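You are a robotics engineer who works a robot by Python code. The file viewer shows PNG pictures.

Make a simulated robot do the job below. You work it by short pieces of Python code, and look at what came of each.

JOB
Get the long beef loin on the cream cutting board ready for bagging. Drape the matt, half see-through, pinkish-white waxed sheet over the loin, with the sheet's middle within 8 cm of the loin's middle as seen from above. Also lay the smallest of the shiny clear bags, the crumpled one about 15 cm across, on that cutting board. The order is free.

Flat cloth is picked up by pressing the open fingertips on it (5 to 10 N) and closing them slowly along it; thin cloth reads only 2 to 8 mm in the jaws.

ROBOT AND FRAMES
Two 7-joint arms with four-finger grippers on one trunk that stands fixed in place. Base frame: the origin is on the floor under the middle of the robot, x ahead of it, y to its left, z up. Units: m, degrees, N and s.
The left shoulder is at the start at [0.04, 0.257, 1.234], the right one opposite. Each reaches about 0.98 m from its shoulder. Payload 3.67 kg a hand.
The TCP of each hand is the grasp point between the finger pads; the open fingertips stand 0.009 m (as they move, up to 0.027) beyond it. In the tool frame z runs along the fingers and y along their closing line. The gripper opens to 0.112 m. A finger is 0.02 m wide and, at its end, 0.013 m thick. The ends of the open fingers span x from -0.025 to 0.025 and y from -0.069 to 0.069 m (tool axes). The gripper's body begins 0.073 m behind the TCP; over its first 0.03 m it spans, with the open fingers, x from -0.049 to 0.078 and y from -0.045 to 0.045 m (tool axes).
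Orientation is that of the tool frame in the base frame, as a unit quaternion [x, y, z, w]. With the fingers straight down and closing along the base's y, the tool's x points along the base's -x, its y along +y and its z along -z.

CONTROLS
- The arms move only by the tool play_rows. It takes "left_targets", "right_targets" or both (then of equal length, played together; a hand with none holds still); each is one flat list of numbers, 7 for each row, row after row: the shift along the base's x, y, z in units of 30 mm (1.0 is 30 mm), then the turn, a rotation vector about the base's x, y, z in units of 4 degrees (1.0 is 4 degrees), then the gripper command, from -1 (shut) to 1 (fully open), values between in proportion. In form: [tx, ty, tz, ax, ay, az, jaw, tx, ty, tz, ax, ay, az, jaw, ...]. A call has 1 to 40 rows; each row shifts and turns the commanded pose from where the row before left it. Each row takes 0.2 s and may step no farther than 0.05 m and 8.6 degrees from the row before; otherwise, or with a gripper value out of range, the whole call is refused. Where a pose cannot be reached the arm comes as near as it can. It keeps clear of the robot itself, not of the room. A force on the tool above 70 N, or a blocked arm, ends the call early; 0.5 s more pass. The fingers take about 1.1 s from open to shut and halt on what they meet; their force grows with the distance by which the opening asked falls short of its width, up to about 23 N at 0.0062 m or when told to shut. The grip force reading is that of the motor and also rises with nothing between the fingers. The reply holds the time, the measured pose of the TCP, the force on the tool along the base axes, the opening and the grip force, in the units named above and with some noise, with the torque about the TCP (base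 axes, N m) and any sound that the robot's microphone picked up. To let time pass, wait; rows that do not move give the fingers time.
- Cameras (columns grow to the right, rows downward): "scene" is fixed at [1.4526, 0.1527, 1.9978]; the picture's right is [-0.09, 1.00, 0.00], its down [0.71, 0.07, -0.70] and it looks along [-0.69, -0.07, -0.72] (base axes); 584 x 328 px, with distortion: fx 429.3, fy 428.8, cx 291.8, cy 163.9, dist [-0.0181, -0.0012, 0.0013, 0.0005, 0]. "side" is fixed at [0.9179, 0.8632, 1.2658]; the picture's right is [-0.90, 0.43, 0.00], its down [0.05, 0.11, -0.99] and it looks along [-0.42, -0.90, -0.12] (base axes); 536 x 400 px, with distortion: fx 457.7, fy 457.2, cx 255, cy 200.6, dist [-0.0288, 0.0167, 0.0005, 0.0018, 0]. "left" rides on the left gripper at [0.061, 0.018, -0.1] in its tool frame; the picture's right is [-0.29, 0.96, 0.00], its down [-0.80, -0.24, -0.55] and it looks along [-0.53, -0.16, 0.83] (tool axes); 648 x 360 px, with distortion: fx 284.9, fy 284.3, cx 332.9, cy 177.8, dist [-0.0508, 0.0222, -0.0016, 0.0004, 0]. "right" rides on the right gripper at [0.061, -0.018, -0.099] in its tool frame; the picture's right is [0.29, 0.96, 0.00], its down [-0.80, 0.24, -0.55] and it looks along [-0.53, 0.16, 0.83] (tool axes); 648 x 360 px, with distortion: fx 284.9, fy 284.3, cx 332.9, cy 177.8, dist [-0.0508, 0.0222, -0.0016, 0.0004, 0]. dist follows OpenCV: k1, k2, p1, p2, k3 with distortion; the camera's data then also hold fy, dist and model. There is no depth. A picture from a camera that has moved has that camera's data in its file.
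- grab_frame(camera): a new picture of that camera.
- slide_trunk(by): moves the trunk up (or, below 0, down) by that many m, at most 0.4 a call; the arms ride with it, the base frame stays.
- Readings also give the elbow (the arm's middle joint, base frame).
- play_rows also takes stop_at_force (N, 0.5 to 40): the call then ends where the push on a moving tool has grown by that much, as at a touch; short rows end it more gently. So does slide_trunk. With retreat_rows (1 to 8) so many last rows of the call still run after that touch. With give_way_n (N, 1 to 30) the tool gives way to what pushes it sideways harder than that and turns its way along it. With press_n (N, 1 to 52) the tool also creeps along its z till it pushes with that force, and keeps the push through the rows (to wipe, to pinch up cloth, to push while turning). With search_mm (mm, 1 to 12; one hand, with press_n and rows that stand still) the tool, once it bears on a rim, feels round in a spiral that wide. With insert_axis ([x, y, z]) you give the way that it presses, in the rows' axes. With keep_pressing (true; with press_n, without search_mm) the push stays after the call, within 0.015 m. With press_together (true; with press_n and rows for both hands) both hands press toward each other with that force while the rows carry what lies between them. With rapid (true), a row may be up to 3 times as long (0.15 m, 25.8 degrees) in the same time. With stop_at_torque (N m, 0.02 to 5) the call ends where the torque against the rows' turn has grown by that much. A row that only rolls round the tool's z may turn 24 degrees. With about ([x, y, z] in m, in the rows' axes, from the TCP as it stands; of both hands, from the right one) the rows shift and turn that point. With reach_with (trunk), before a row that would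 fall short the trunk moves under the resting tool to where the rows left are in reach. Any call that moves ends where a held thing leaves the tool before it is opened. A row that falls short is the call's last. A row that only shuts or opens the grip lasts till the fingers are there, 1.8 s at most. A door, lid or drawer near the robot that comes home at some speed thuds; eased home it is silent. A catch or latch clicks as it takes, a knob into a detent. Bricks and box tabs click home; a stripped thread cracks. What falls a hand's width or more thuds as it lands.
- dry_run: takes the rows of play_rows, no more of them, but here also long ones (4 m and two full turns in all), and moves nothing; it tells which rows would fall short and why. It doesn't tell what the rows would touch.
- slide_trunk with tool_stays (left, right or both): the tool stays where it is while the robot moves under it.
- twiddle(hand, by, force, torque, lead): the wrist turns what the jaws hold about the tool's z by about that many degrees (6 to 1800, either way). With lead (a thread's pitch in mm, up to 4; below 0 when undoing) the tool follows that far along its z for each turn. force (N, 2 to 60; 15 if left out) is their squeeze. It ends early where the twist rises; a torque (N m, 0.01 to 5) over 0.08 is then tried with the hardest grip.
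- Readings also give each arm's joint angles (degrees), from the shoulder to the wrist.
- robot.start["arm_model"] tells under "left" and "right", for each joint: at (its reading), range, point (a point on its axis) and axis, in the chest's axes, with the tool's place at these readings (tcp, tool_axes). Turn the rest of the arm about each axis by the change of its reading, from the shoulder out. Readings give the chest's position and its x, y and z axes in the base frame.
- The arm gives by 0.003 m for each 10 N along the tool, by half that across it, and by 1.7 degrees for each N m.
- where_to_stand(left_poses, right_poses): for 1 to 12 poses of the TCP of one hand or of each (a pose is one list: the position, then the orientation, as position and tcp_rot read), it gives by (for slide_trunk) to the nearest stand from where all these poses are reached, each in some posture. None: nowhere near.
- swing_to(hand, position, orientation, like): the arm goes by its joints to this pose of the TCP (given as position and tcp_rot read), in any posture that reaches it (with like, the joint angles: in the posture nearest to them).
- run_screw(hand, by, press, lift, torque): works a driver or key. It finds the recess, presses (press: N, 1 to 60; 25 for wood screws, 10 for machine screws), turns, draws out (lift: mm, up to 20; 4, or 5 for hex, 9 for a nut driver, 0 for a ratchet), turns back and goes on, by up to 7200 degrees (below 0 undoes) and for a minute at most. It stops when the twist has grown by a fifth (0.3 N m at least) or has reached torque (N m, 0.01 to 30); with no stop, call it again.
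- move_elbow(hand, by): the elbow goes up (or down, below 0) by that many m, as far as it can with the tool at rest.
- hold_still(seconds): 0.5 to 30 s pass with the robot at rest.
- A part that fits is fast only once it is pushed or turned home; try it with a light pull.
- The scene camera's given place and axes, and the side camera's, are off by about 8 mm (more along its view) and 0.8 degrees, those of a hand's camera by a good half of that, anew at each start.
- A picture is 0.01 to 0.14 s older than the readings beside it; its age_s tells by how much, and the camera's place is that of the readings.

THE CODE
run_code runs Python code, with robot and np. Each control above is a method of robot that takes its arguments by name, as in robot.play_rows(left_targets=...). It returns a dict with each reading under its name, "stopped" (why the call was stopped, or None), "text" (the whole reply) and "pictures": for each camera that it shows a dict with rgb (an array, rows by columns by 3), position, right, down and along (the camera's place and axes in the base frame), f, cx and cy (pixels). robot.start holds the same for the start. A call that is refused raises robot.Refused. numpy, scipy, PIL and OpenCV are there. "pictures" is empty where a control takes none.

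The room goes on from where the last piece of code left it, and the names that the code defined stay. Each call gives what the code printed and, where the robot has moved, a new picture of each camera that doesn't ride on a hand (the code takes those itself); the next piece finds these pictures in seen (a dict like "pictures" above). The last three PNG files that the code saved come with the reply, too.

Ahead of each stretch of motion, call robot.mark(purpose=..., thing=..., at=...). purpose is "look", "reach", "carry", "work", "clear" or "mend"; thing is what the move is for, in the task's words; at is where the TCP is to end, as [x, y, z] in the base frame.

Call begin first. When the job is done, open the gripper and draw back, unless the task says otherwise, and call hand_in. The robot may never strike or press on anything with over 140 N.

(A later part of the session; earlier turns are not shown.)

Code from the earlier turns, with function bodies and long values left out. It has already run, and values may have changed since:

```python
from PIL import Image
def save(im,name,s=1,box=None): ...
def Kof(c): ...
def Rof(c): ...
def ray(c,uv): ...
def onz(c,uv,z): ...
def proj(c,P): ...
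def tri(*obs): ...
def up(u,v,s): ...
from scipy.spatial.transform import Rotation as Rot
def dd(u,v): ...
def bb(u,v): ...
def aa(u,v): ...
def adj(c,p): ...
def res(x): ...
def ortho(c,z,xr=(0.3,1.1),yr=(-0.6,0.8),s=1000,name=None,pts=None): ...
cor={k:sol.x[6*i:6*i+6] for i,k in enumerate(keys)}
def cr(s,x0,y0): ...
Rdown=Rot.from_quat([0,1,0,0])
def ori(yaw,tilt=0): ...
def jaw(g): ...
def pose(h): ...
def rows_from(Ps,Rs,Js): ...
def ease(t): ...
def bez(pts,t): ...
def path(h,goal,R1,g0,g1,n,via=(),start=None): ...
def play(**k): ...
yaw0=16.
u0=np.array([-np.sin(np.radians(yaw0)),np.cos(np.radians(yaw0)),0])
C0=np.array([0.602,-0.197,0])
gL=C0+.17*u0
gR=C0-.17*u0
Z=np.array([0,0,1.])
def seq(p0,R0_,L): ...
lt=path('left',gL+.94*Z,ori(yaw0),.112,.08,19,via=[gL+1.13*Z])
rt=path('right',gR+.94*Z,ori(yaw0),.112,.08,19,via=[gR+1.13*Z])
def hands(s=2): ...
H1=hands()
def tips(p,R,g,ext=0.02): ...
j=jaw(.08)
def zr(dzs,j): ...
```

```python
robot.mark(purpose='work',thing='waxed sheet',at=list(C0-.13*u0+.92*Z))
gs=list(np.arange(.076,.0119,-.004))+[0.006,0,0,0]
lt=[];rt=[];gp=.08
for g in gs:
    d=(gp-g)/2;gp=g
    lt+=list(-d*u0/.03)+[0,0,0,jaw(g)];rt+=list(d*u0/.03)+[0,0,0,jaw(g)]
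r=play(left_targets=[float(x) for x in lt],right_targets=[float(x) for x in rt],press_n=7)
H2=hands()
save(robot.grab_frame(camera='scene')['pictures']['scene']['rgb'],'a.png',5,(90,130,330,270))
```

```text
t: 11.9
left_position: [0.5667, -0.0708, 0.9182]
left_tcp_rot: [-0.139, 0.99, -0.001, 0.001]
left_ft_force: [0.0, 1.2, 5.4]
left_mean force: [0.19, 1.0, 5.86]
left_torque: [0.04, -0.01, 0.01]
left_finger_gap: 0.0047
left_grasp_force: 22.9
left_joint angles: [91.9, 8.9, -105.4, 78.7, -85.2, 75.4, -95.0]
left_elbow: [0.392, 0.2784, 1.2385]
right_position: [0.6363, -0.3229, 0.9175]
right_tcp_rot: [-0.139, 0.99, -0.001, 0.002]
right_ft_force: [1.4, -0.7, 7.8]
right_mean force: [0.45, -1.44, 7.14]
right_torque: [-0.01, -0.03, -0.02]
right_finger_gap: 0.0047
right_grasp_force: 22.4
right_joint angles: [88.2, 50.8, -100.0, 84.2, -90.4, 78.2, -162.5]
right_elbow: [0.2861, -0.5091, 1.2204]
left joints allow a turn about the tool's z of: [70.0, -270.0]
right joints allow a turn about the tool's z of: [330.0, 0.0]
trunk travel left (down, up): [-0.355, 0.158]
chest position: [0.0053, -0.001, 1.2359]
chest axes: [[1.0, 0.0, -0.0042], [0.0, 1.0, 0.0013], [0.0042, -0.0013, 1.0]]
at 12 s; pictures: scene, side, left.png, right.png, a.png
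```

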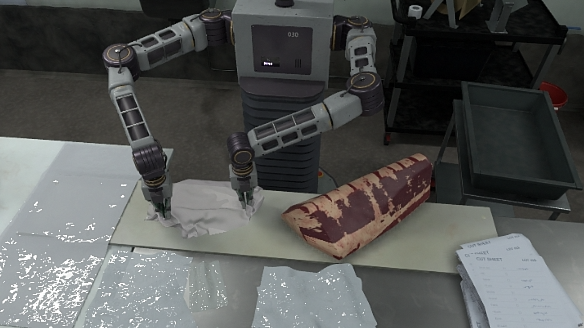

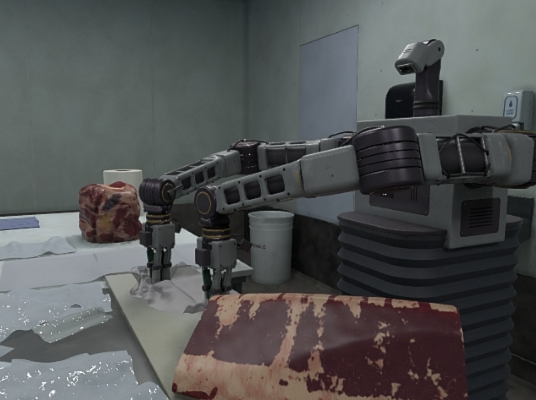

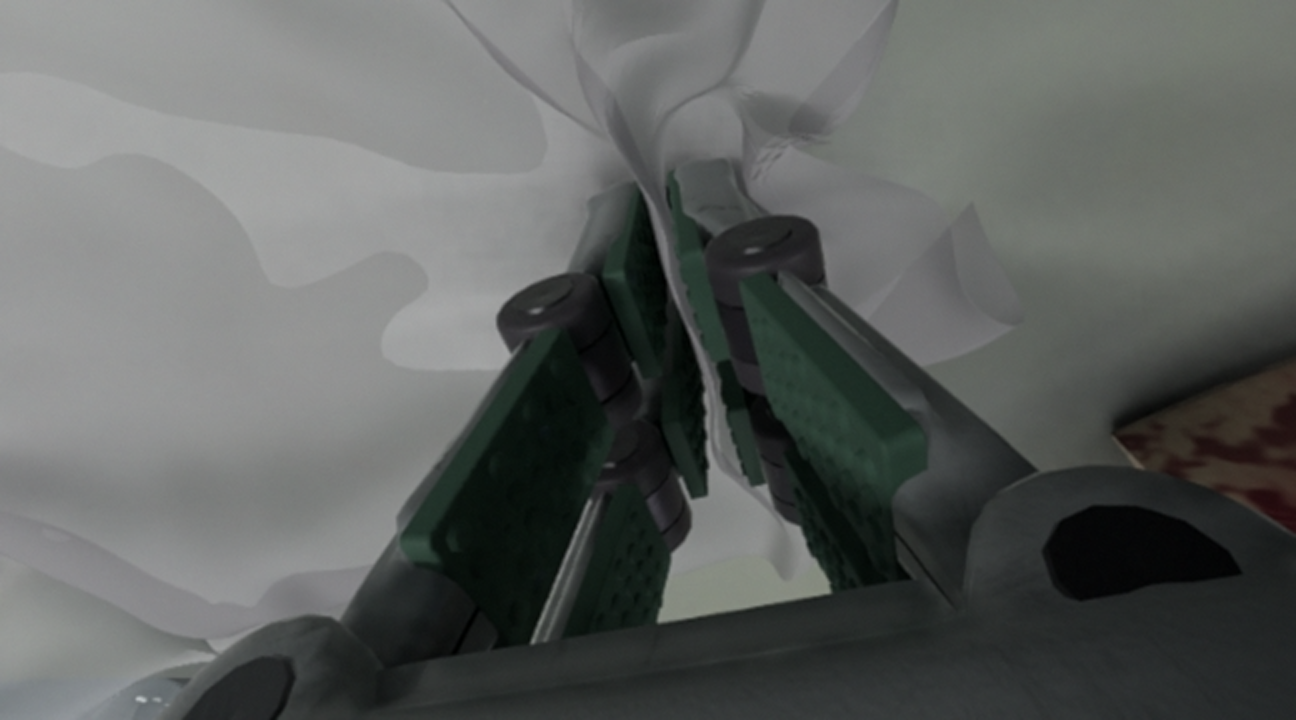

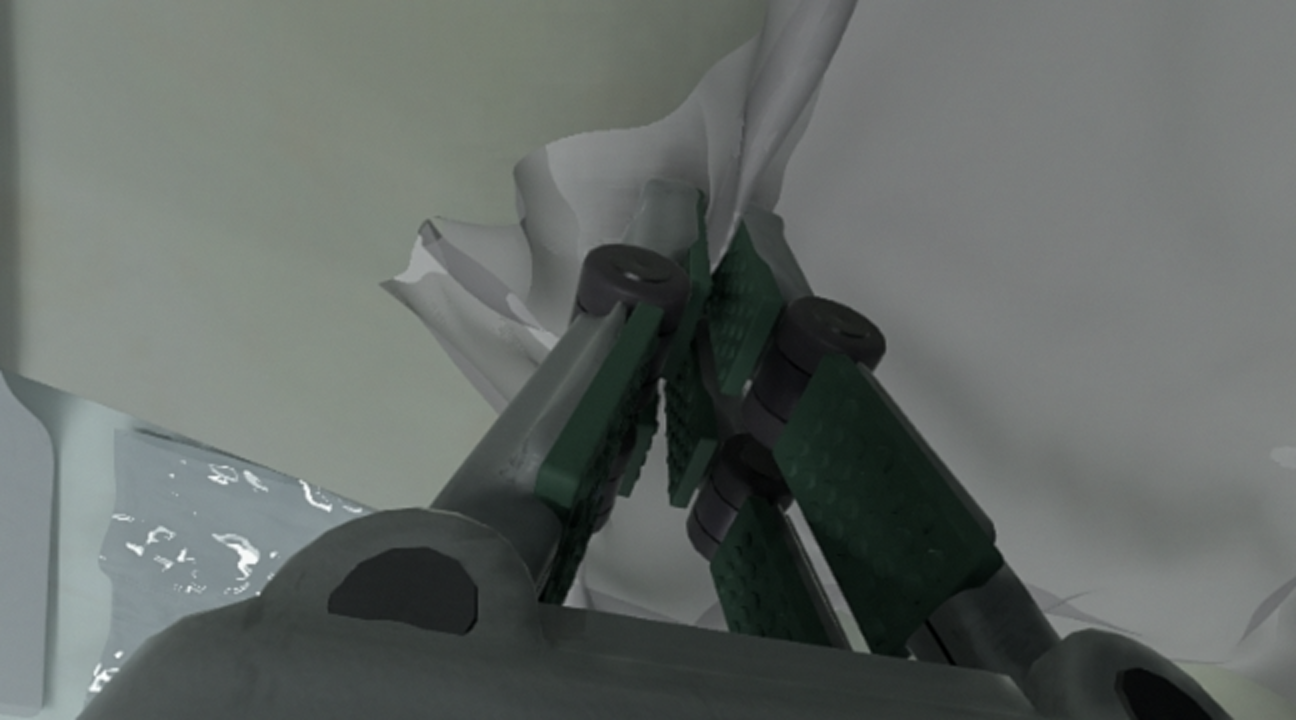

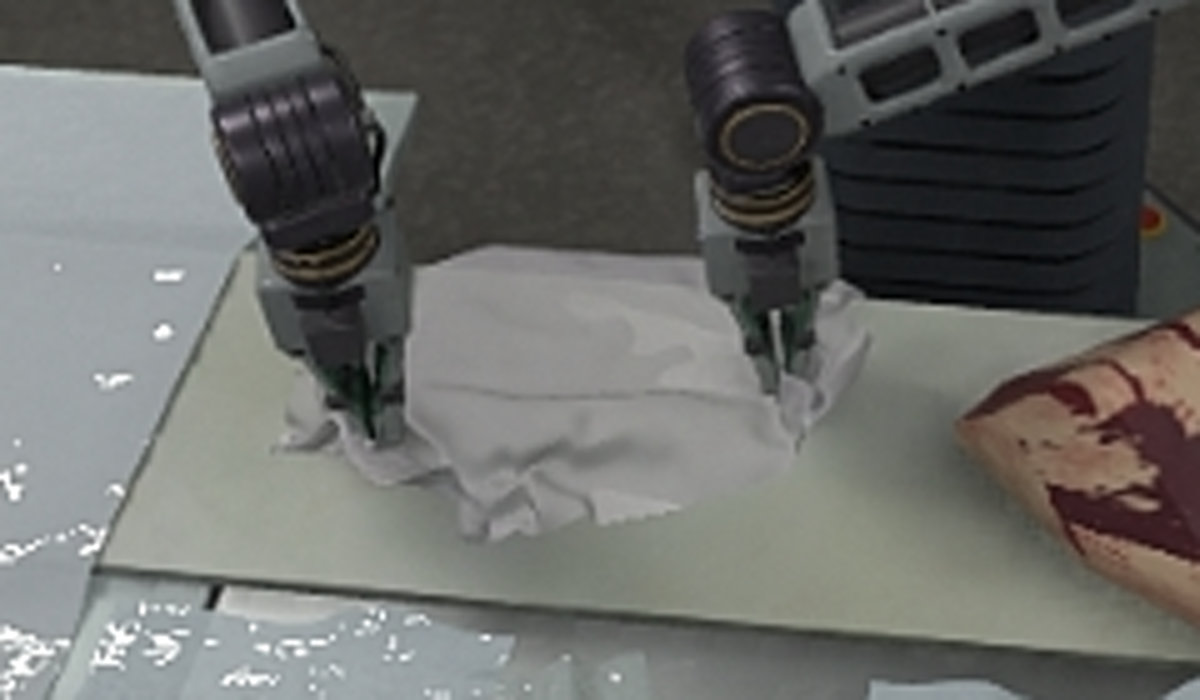

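```python
def pair(q):
    # q: cx,cy,cz,yaw,pitch,half,tiltR
    y,p=np.radians(q[3]),np.radians(q[4]);u=np.array([-np.sin(y)*np.cos(p),np.cos(y)*np.cos(p),np.sin(p)])
    Rb=Rot.from_euler('z',y)*Rot.from_euler('x',p)
    return (q[:3]+q[5]*u,Rb*Rdown),(q[:3]-q[5]*u,Rb*Rot.from_euler('y',-q[6],degrees=True)*Rdown)
def pairrows(qs,gs):
    out=[]
    for k,h in enumerate(('left','right')):
        p0,R0_=pose(h);ps=[pair(q)[k] for q in qs]
        out.append(rows_from([p0]+[x[0] for x in ps],[R0_]+[x[1] for x in ps],[0]+[jaw(g) for g in gs]))
    return dict(left_targets=out[0],right_targets=out[1])
pl,pr=pose('left')[0],pose('right')[0];d=pl-pr
q0=np.r_[(pl+pr)/2,np.degrees(np.arctan2(-d[0],d[1])),0,np.linalg.norm(d)/2,0];print(q0)
q1=np.array([.595,-.12,1.14,19,3,.129,2])
robot.mark(purpose='carry',thing='waxed sheet',at=[.635,.194,1.05])
n=13;qs=[bez([q0,q0+np.array([0,0,.15,0,0,-.002,0]),q1],ease((i+1)/n)) for i in range(n)]
r=play(**pairrows(qs,[0]*n))
def fixed():
    return adj(robot.grab_frame(camera='scene')['pictures']['scene'],cor['S']),adj(robot.grab_frame(camera='side')['pictures']['side'],cor['D'])
S3,D3=fixed();H3=hands(1)
Image.fromarray(np.hstack([H3['right']['rgb'],H3['left']['rgb']])).save('h.png')
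save(S3['rgb'],'a.png',5,(110,90,350,270));save(D3['rgb'],'b.png',5,(80,150,320,340))
```

```text
[ 0.6015     -0.19685     0.91785    15.43381317  0.          0.13076607
  0.        ]
t: 15.1
left_position: [0.5541, -0.0007, 1.143]
left_tcp_rot: [-0.165, 0.986, 0.028, -0.008]
left_ft_force: [0.3, -0.3, -0.3]
left_torque: [-0.02, 0.03, -0.02]
left_finger_gap: 0.0042
left_grasp_force: 22.8
left_joint angles: [108.9, 19.4, -95.2, 86.5, -72.5, 95.5, -94.3]
left_elbow: [0.3671, 0.3434, 1.34]
right_position: [0.638, -0.2408, 1.1309]
right_tcp_rot: [-0.167, 0.985, 0.031, 0.013]
right_ft_force: [-0.1, 1.1, -0.5]
right_torque: [-0.03, -0.02, -0.03]
right_finger_gap: 0.0047
right_grasp_force: 22.9
right_joint angles: [102.4, 45.2, -90.9, 84.7, -79.8, 95.4, -158.9]
right_elbow: [0.3032, -0.4833, 1.2926]
left joints allow a turn about the tool's z of: [70.0, -290.0]
right joints allow a turn about the tool's z of: [330.0, -10.0]
trunk travel left (down, up): [-0.355, 0.158]
chest position: [0.0069, -0.0007, 1.2328]
chest axes: [[1.0, 0.0, -0.0054], [0.0, 1.0, 0.0011], [0.0054, -0.0011, 1.0]]
at 15 s; pictures: scene, side, h.png, a.png, b.png
```

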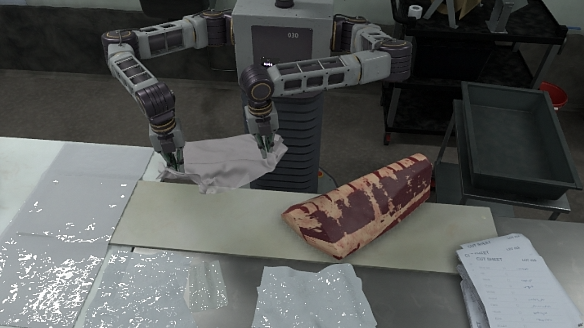

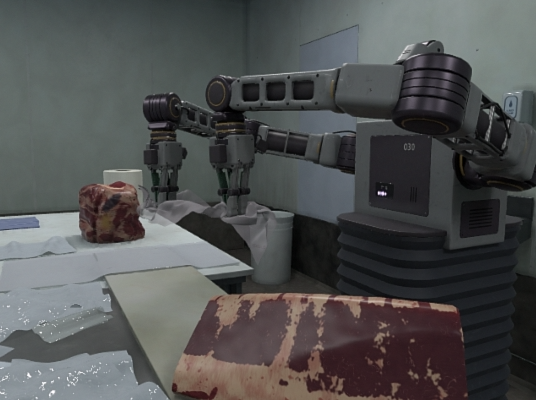

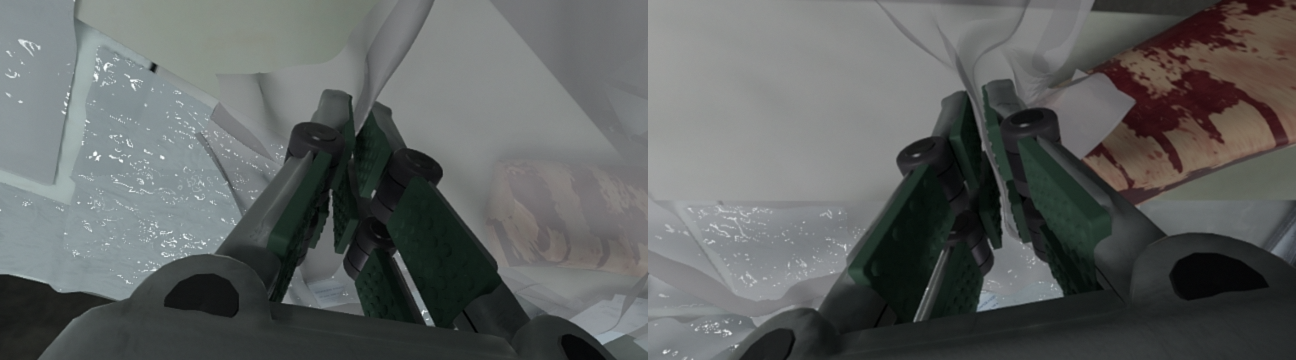

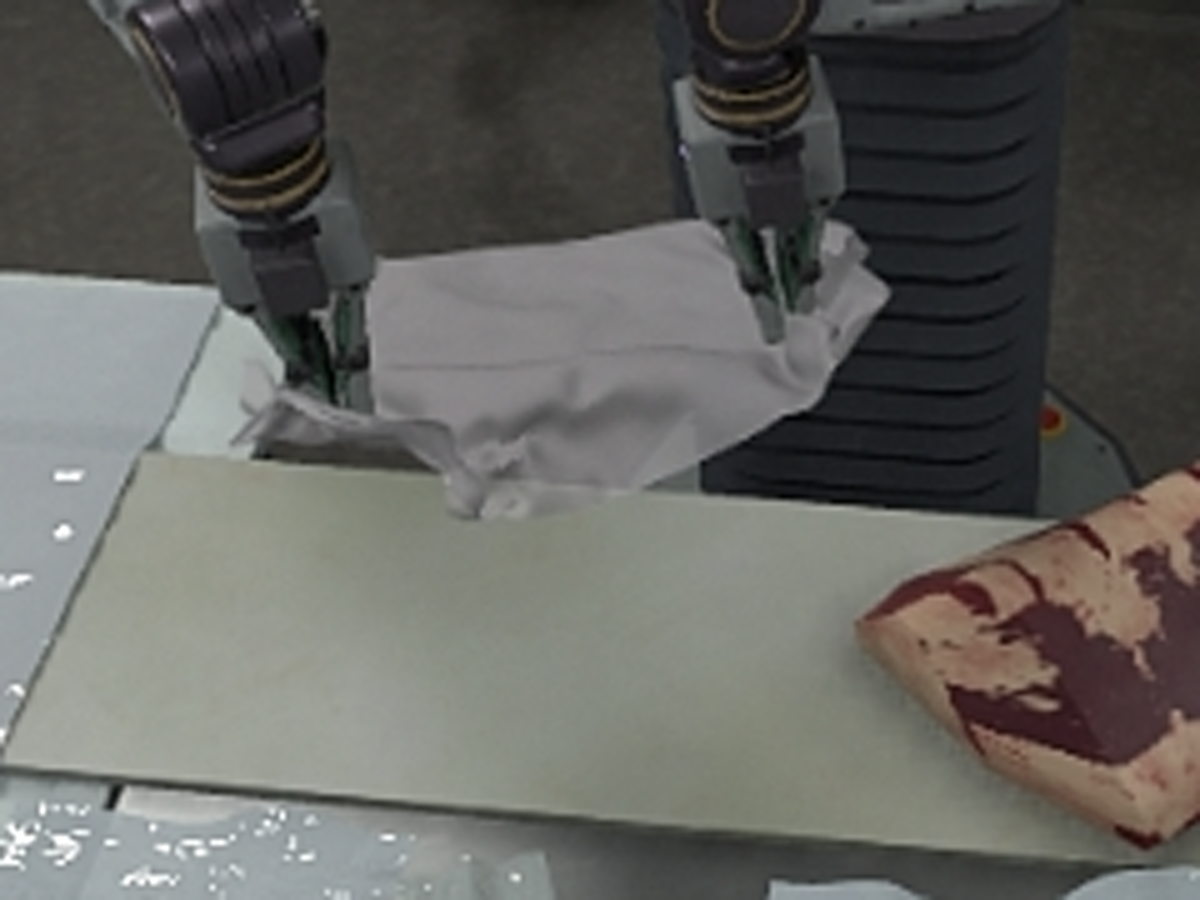

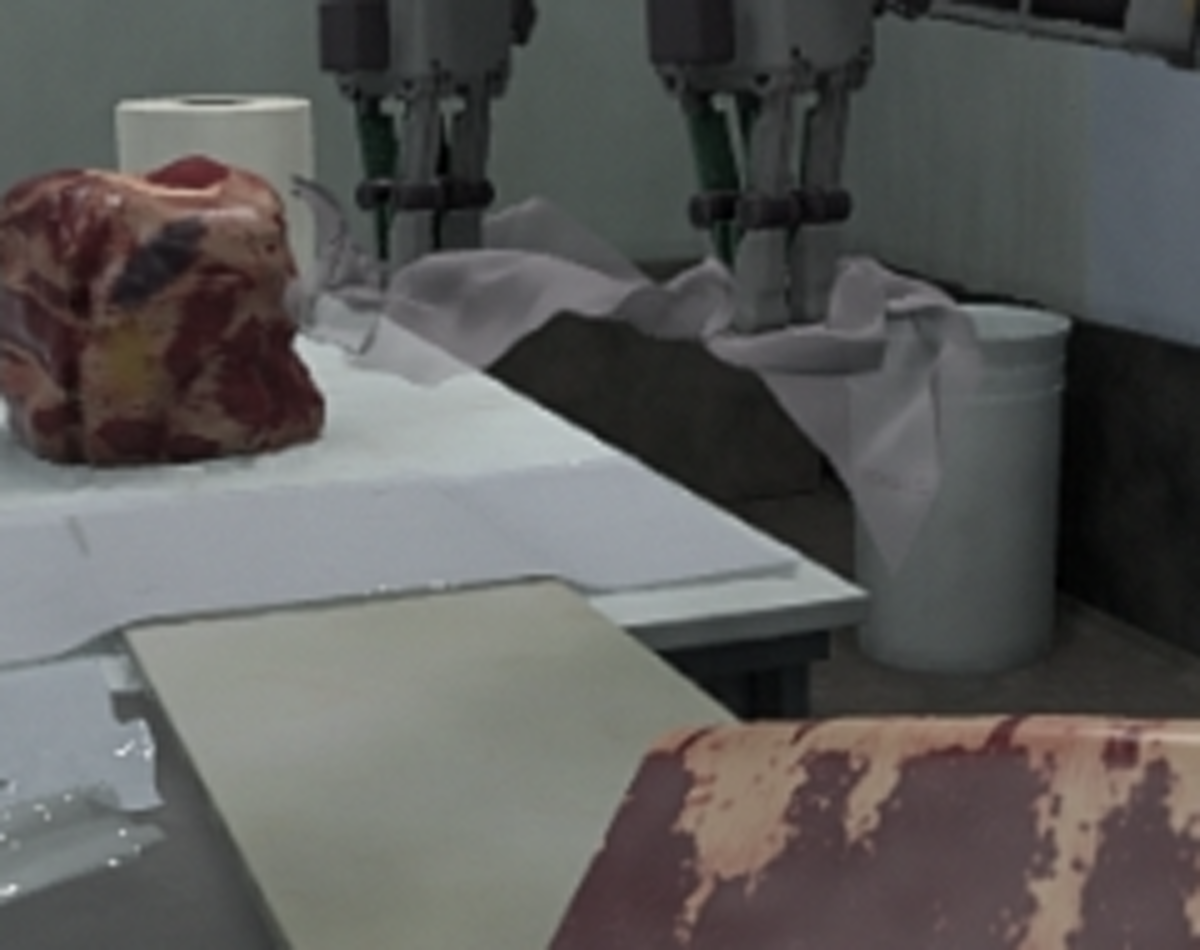

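```python
q2=np.array([.577,.309,1.08,31,9.4,.129,8])
n=20;qs=[bez([q1,np.array([.585,.15,1.17,27,8,.128,8]),q2+np.array([0,0,.11,0,0,-.001,1]),q2],ease((i+1)/n)) for i in range(n)]
rw=pairrows(qs,[0]*n)
print([np.linalg.norm(np.array(v).reshape(-1,7)[:,:3],axis=1).max()*.03 for v in rw.values()])
t=robot.dry_run(**rw)['text'];print(t)
if 'every row' in t:
    robot.mark(purpose='carry',thing='waxed sheet',at=list(pair(q2)[1][0]))
    r=play(**rw)
    S4,D4=fixed();H4=hands(1)
    Image.fromarray(np.hstack([H4['right']['rgb'],H4['left']['rgb']])).save('h.png')
    save(S4['rgb'],'a.png',6,(260,110,460,270));save(D4['rgb'],'b.png',4,(150,210,500,400))
```

```text
[np.float64(0.04094772024327302), np.float64(0.043136800948670326)]
every row is in reach
t: 21.4
left_position: [0.509, 0.4187, 1.1009]
left_tcp_rot: [-0.264, 0.961, 0.077, -0.02]
left_ft_force: [0.0, 0.3, 1.0]
left_torque: [-0.04, 0.02, -0.06]
left_finger_gap: 0.0042
left_grasp_force: 22.6
left_joint angles: [111.4, 71.6, -102.5, 105.9, -85.8, 103.7, -116.0]
left_elbow: [0.1745, 0.5795, 1.2793]
right_position: [0.6409, 0.2005, 1.0591]
right_tcp_rot: [-0.259, 0.96, 0.095, 0.045]
right_ft_force: [-0.3, 0.4, 0.1]
right_torque: [0.03, 0.01, -0.03]
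right_finger_gap: 0.0047
right_grasp_force: 22.6
right_joint angles: [94.4, -10.1, -90.2, 46.2, -81.5, 81.0, -154.1]
right_elbow: [0.3789, -0.1608, 1.2597]
left joints allow a turn about the tool's z of: [50.0, -280.0]
right joints allow a turn about the tool's z of: [330.0, -10.0]
trunk travel left (down, up): [-0.355, 0.158]
chest position: [0.0059, 0.0032, 1.2342]
chest axes: [[1.0, 0.0, -0.0049], [0.0, 1.0, -0.0023], [0.0049, 0.0023, 1.0]]
at 22 s; pictures: scene, side, h.png, a.png, b.png
```

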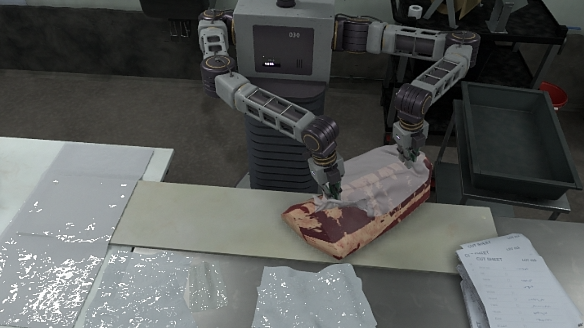

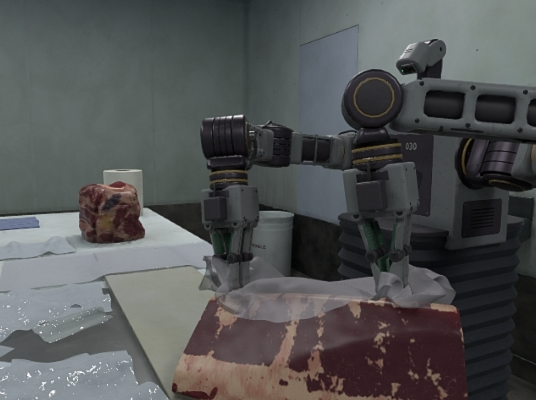

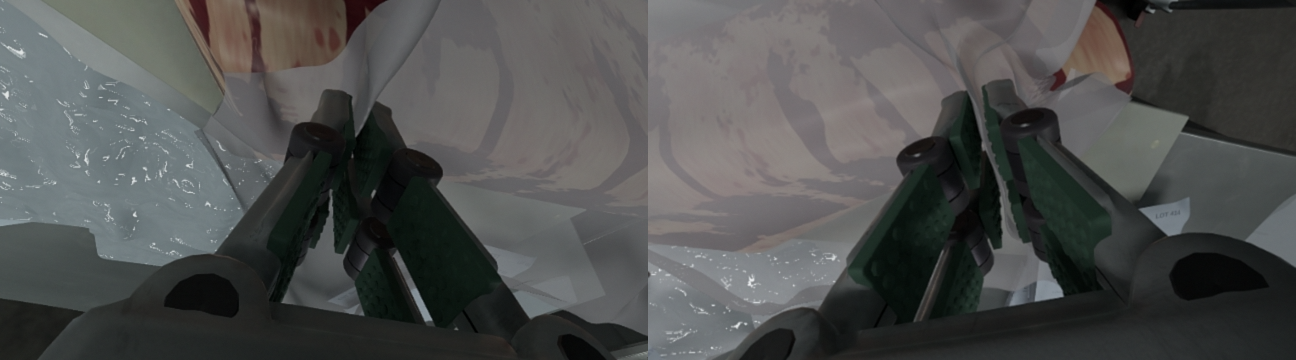

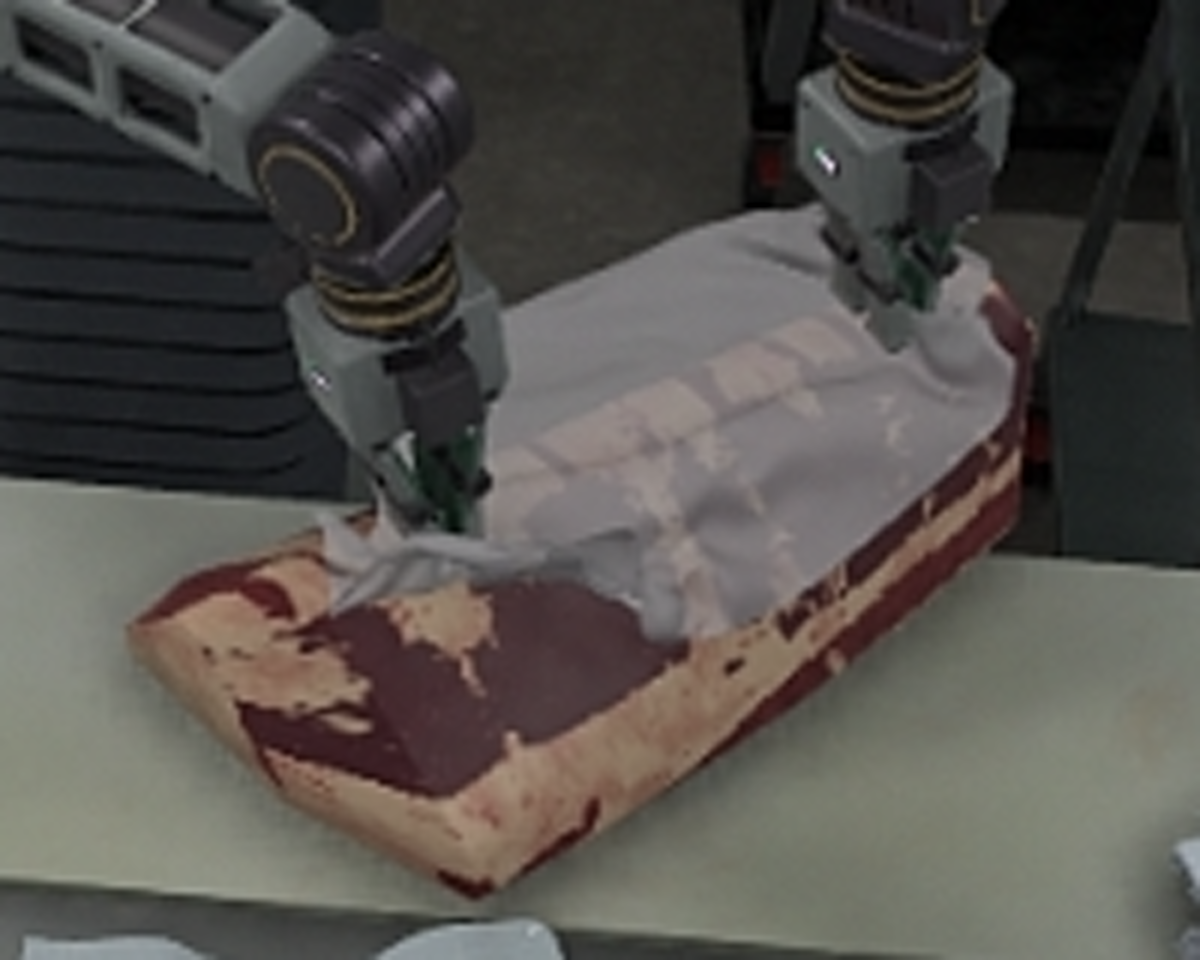

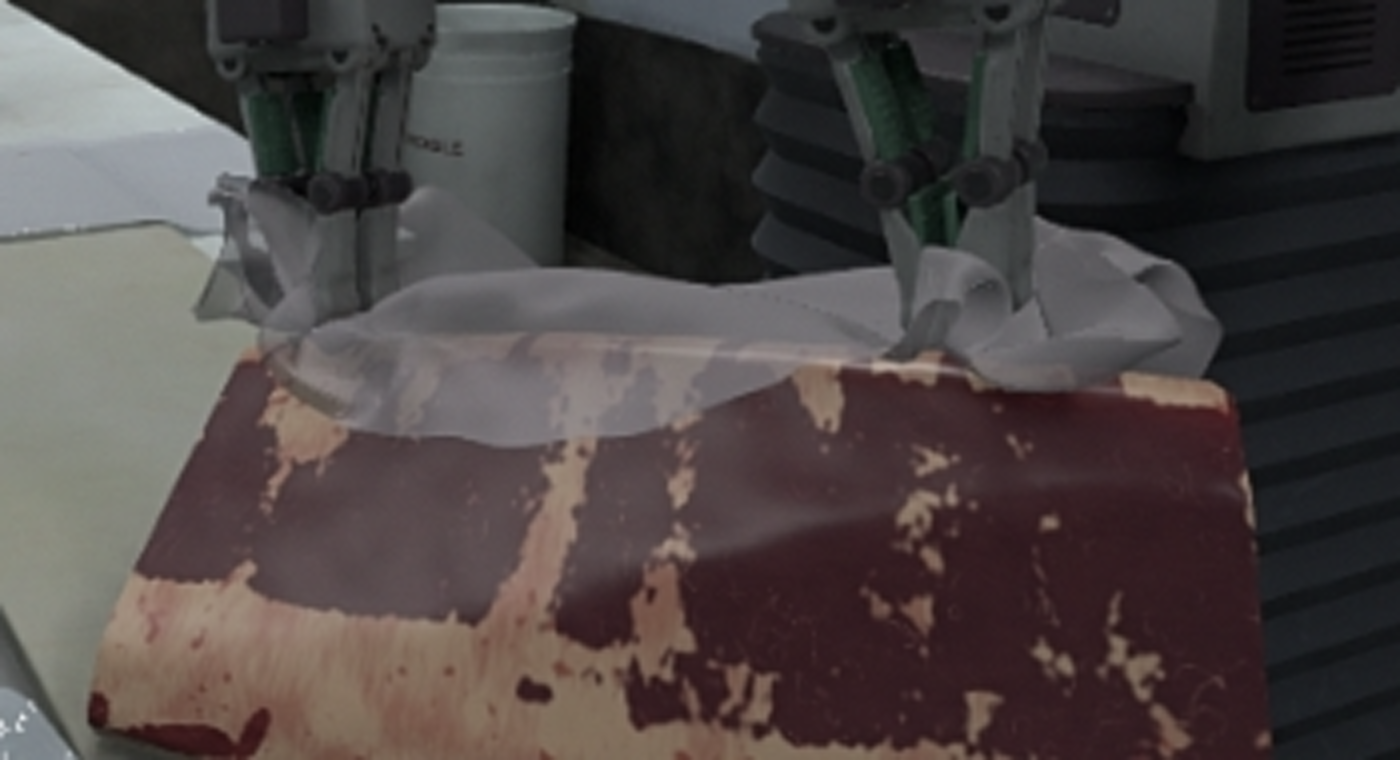

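```python
q3=q2+np.array([.012,0,-.022,0,0,0,1])
n=6;qs=[q2+(q3-q2)*ease((i+1)/n) for i in range(n)]
robot.mark(purpose='carry',thing='waxed sheet',at=list(pair(q3)[1][0]))
r=play(**pairrows(qs,[0]*n),stop_at_force=3)
S4,D4=fixed()
save(S4['rgb'],'a.png',6,(260,110,460,270));save(D4['rgb'],'b.png',4,(150,210,500,400))
```

```text
t: 23.3
left_position: [0.5207, 0.4182, 1.0869]
left_tcp_rot: [-0.268, 0.96, 0.08, -0.022]
left_ft_force: [1.3, -0.2, -0.8]
left_torque: [-0.01, -0.01, -0.06]
left_finger_gap: 0.0042
left_grasp_force: 22.7
left_joint angles: [109.6, 70.2, -102.9, 104.2, -86.8, 102.2, -115.9]
left_elbow: [0.1822, 0.5767, 1.2765]
right_position: [0.651, 0.1984, 1.0443]
right_tcp_rot: [-0.258, 0.96, 0.1, 0.049]
right_ft_force: [0.2, 0.3, 1.2]
right_torque: [-0.05, -0.01, -0.07]
right_finger_gap: 0.0047
right_grasp_force: 22.7
right_joint angles: [93.0, -10.5, -90.5, 44.5, -82.0, 79.4, -155.6]
right_elbow: [0.3772, -0.1622, 1.2536]
left joints allow a turn about the tool's z of: [50.0, -280.0]
right joints allow a turn about the tool's z of: [330.0, -10.0]
trunk travel left (down, up): [-0.356, 0.158]
chest position: [0.006, 0.0034, 1.2342]
chest axes: [[1.0, -0.0001, -0.005], [0.0, 1.0, -0.0025], [0.005, 0.0025, 1.0]]
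stopped in row 6 (right hand): the force on the tool changed by as much as was asked; the commanded pose now lies on the row's line, as far along as the tool got
at 23 s; pictures: scene, side, a.png, b.png
```

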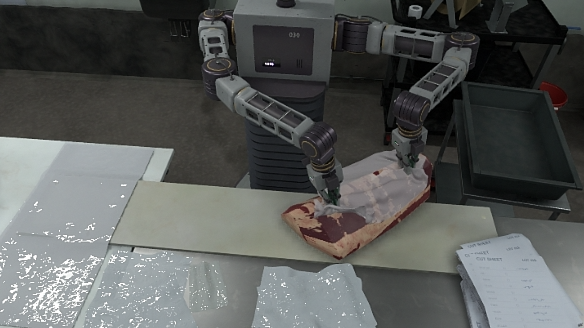

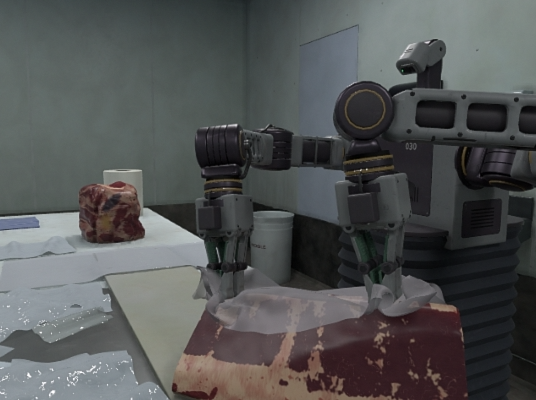

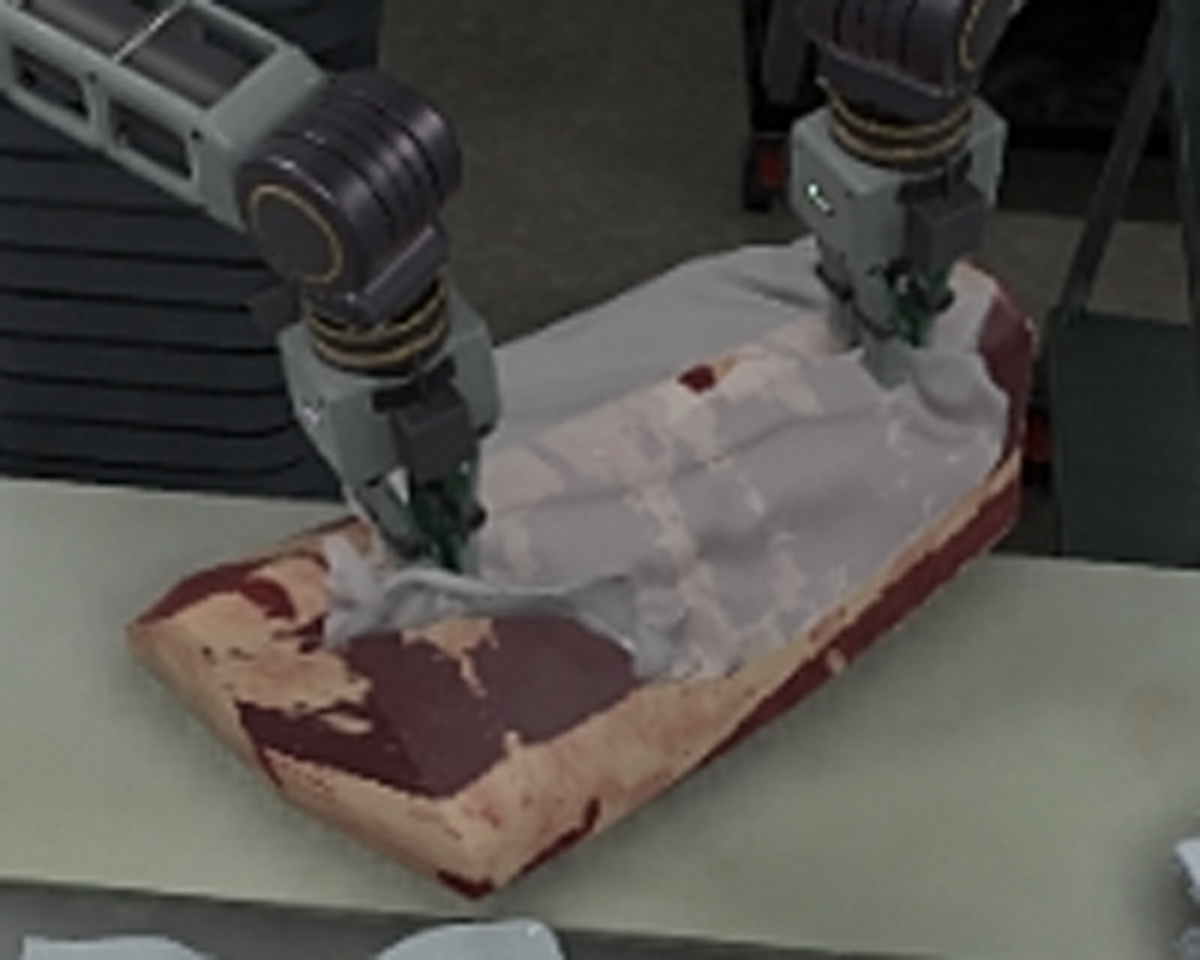

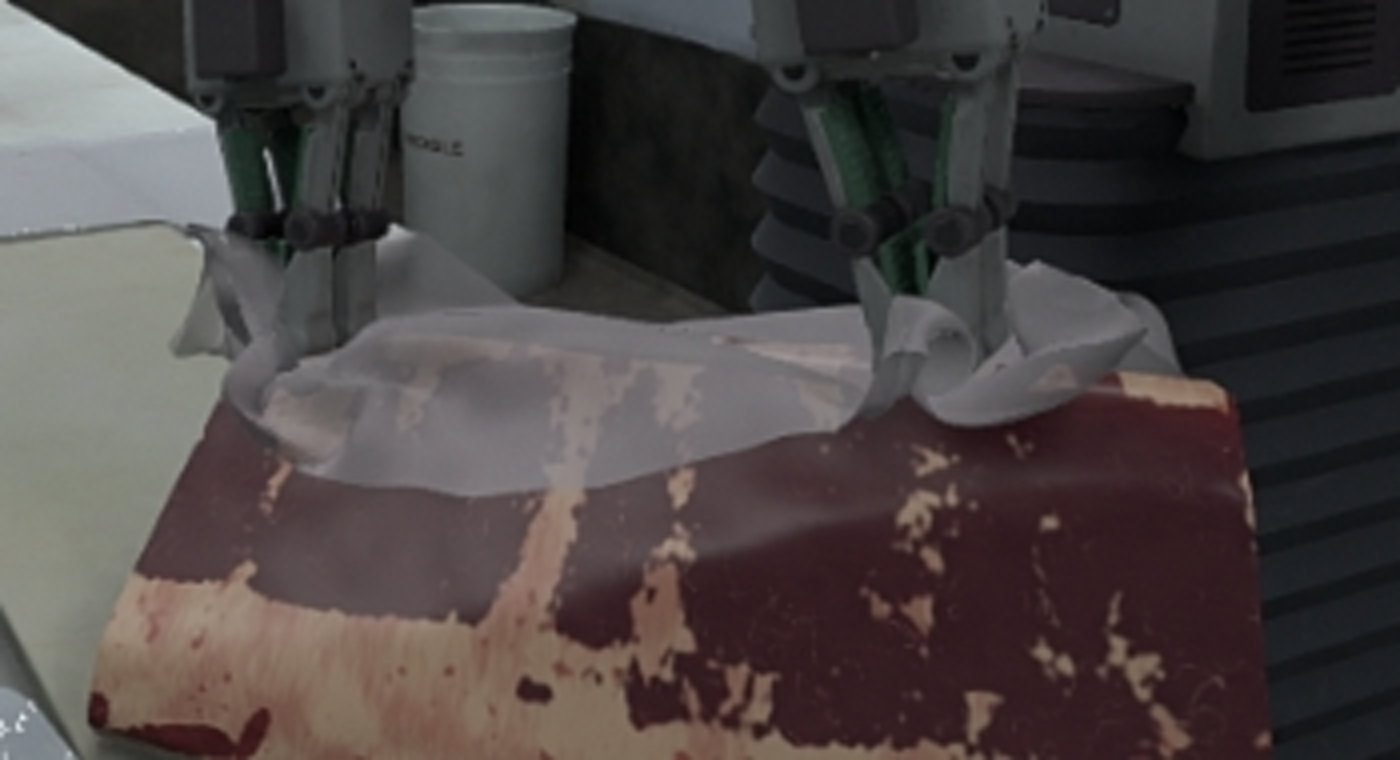

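```python
pl,pr=pose('left')[0],pose('right')[0];d=pl-pr
q3=np.r_[(pl+pr)/2,31,9.4,np.linalg.norm(d)/2,9];print(q3)
qs=[];gs=[]
for i in range(1,8):
    g=.004+.056*i/7;qs.append(q3+np.array([0,0,.0006*i,0,0,(g-.004)/2-.004*(1-i/7),0]));gs.append(max(g,.014))
qa=qs[-1];qb=qa+np.array([-.005,-.008,.09,0,-3,0,2]);qs.append(qa);gs.append(.06)
for i in range(1,7): qs.append(qa+(qb-qa)*ease(i/6));gs.append(.06)
rw=pairrows(qs,gs);t=robot.dry_run(**rw)['text'];print(t)
if 'every row' in t:
    robot.mark(purpose='clear',thing='waxed sheet',at=list(pair(qb)[1][0]))
    r=play(**rw)
    S5,D5=fixed();H5=hands(1)
    Image.fromarray(np.hstack([H5['right']['rgb'],H5['left']['rgb']])).save('h.png')
    save(S5['rgb'],'a.png',6,(260,110,460,270));save(D5['rgb'],'b.png',4,(150,210,500,400))
```

```text
[ 0.58585     0.3083      1.0656     31.          9.4         0.12952306
  9.        ]
every row is in reach
t: 28.1
left_position: [0.5001, 0.4344, 1.176]
left_tcp_rot: [-0.267, 0.962, 0.054, -0.016]
left_ft_force: [0.2, 0.1, -0.2]
left_torque: [-0.01, 0.01, 0.01]
left_finger_gap: 0.0603
left_grasp_force: 0.1
left_joint angles: [114.6, 72.8, -95.7, 103.1, -82.0, 111.3, -118.6]
left_elbow: [0.1623, 0.5819, 1.2858]
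right_position: [0.6618, 0.1656, 1.1429]
right_tcp_rot: [-0.262, 0.959, 0.08, 0.08]
right_ft_force: [0.6, -0.2, 0.0]
right_torque: [0.03, 0.0, 0.02]
right_finger_gap: 0.0597
right_grasp_force: 0.0
right_joint angles: [101.0, -6.2, -87.7, 48.3, -81.4, 84.9, -155.2]
right_elbow: [0.3764, -0.1863, 1.3022]
left joints allow a turn about the tool's z of: [50.0, -290.0]
right joints allow a turn about the tool's z of: [330.0, -10.0]
trunk travel left (down, up): [-0.356, 0.158]
chest position: [0.0057, 0.0032, 1.2342]
chest axes: [[1.0, 0.0, -0.0048], [0.0, 1.0, -0.0024], [0.0048, 0.0024, 1.0]]
at 28 s; pictures: scene, side, h.png, a.png, b.png
```

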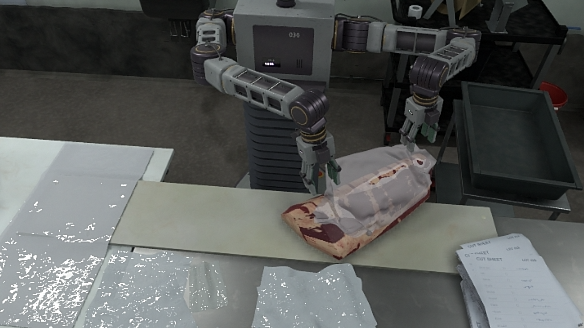

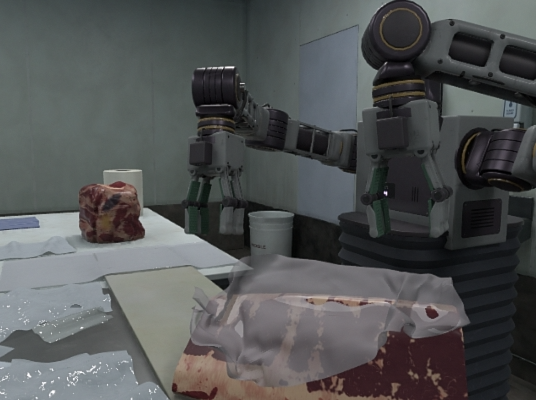

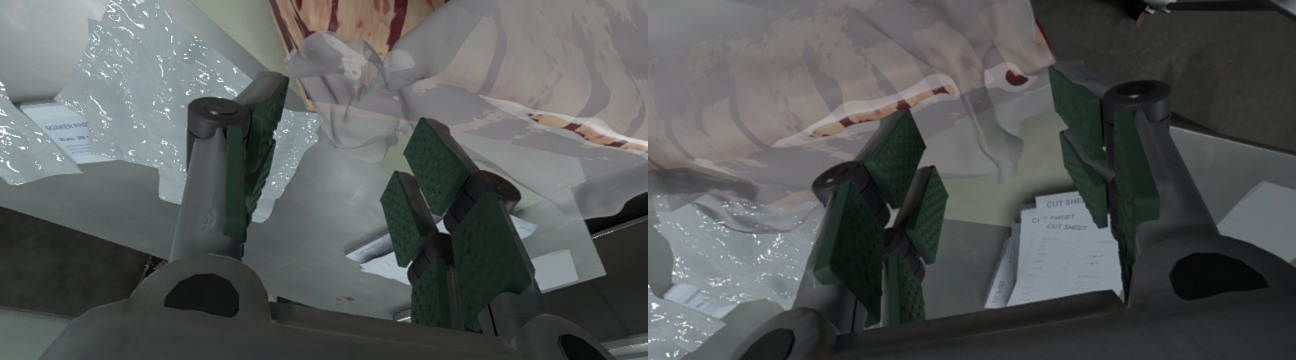

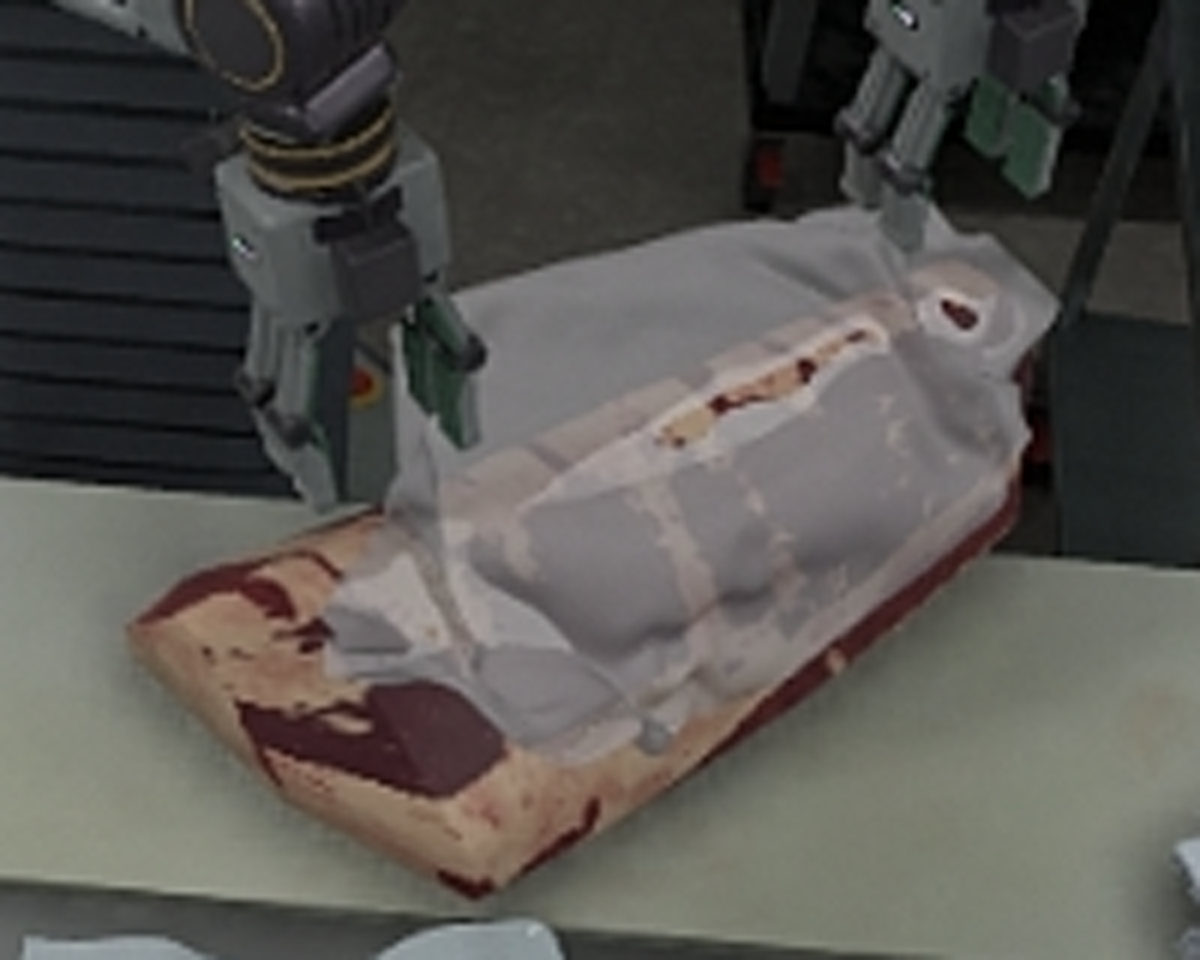

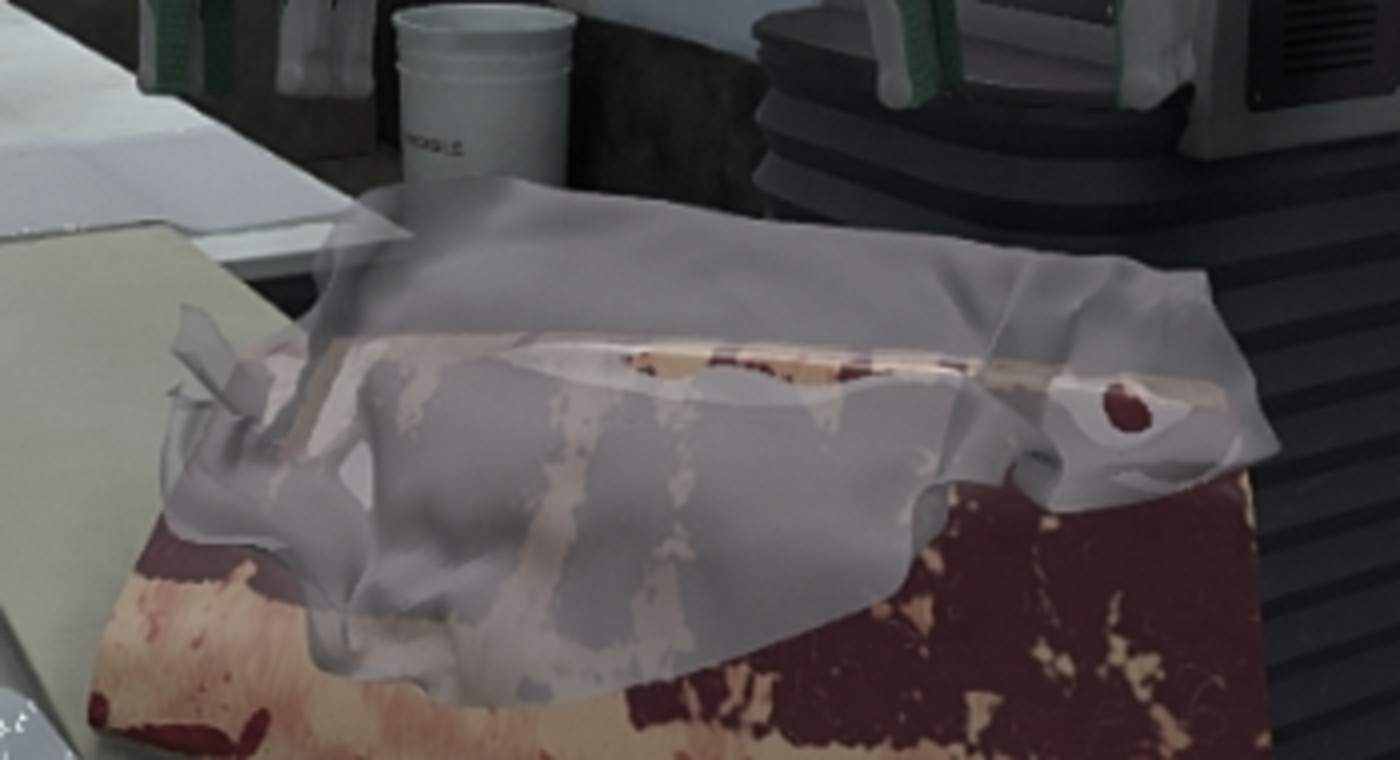

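```python
p0,R0_=pose('right')
for yaw in (12,18):
  for t in (20,24,28,32):
    Rg=ori(yaw,t);g=np.array([.843,-.138,.908])
    rows=path('right',g+np.array([-.035,-.008,.065]),Rg,.06,.06,16,via=[[.74,-.13,1.13]])+seq(g+np.array([-.035,-.008,.065]),Rg,[(g,Rg)])
    print(yaw,t,robot.dry_run(right_targets=rows)['text'])
for goal,o in (([.40,.42,1.27],ori(15,12)),([.38,.36,1.28],ori(10,5)),([.36,.33,1.29],ori(20,0))):
    print(robot.dry_run(left_targets=path('left',np.array(goal),o,.06,.112,16))['text'])
save(D5['rgb'],'a.png',10,(15,285,135,360))
save(S5['rgb'],'b.png',12,(170,250,245,322))
```

```text
12 20 every row is in reach
12 24 every row is in reach
12 28 every row is in reach
12 32 every row is in reach
18 20 right hand would fall short: row 17 (row 17: joint 7 at its end (1 is at the shoulder); short by 0.015 m and 0.0 degrees; another posture of the arm reaches the last pose; with reach_with the robot looks for a place from which the rows are in reach)
18 24 every row is in reach
18 28 every row is in reach
18 32 every row is in reach
every row is in reach
every row is in reach
every row is in reach
at 29 s; pictures: scene, side, a.png, b.png
```

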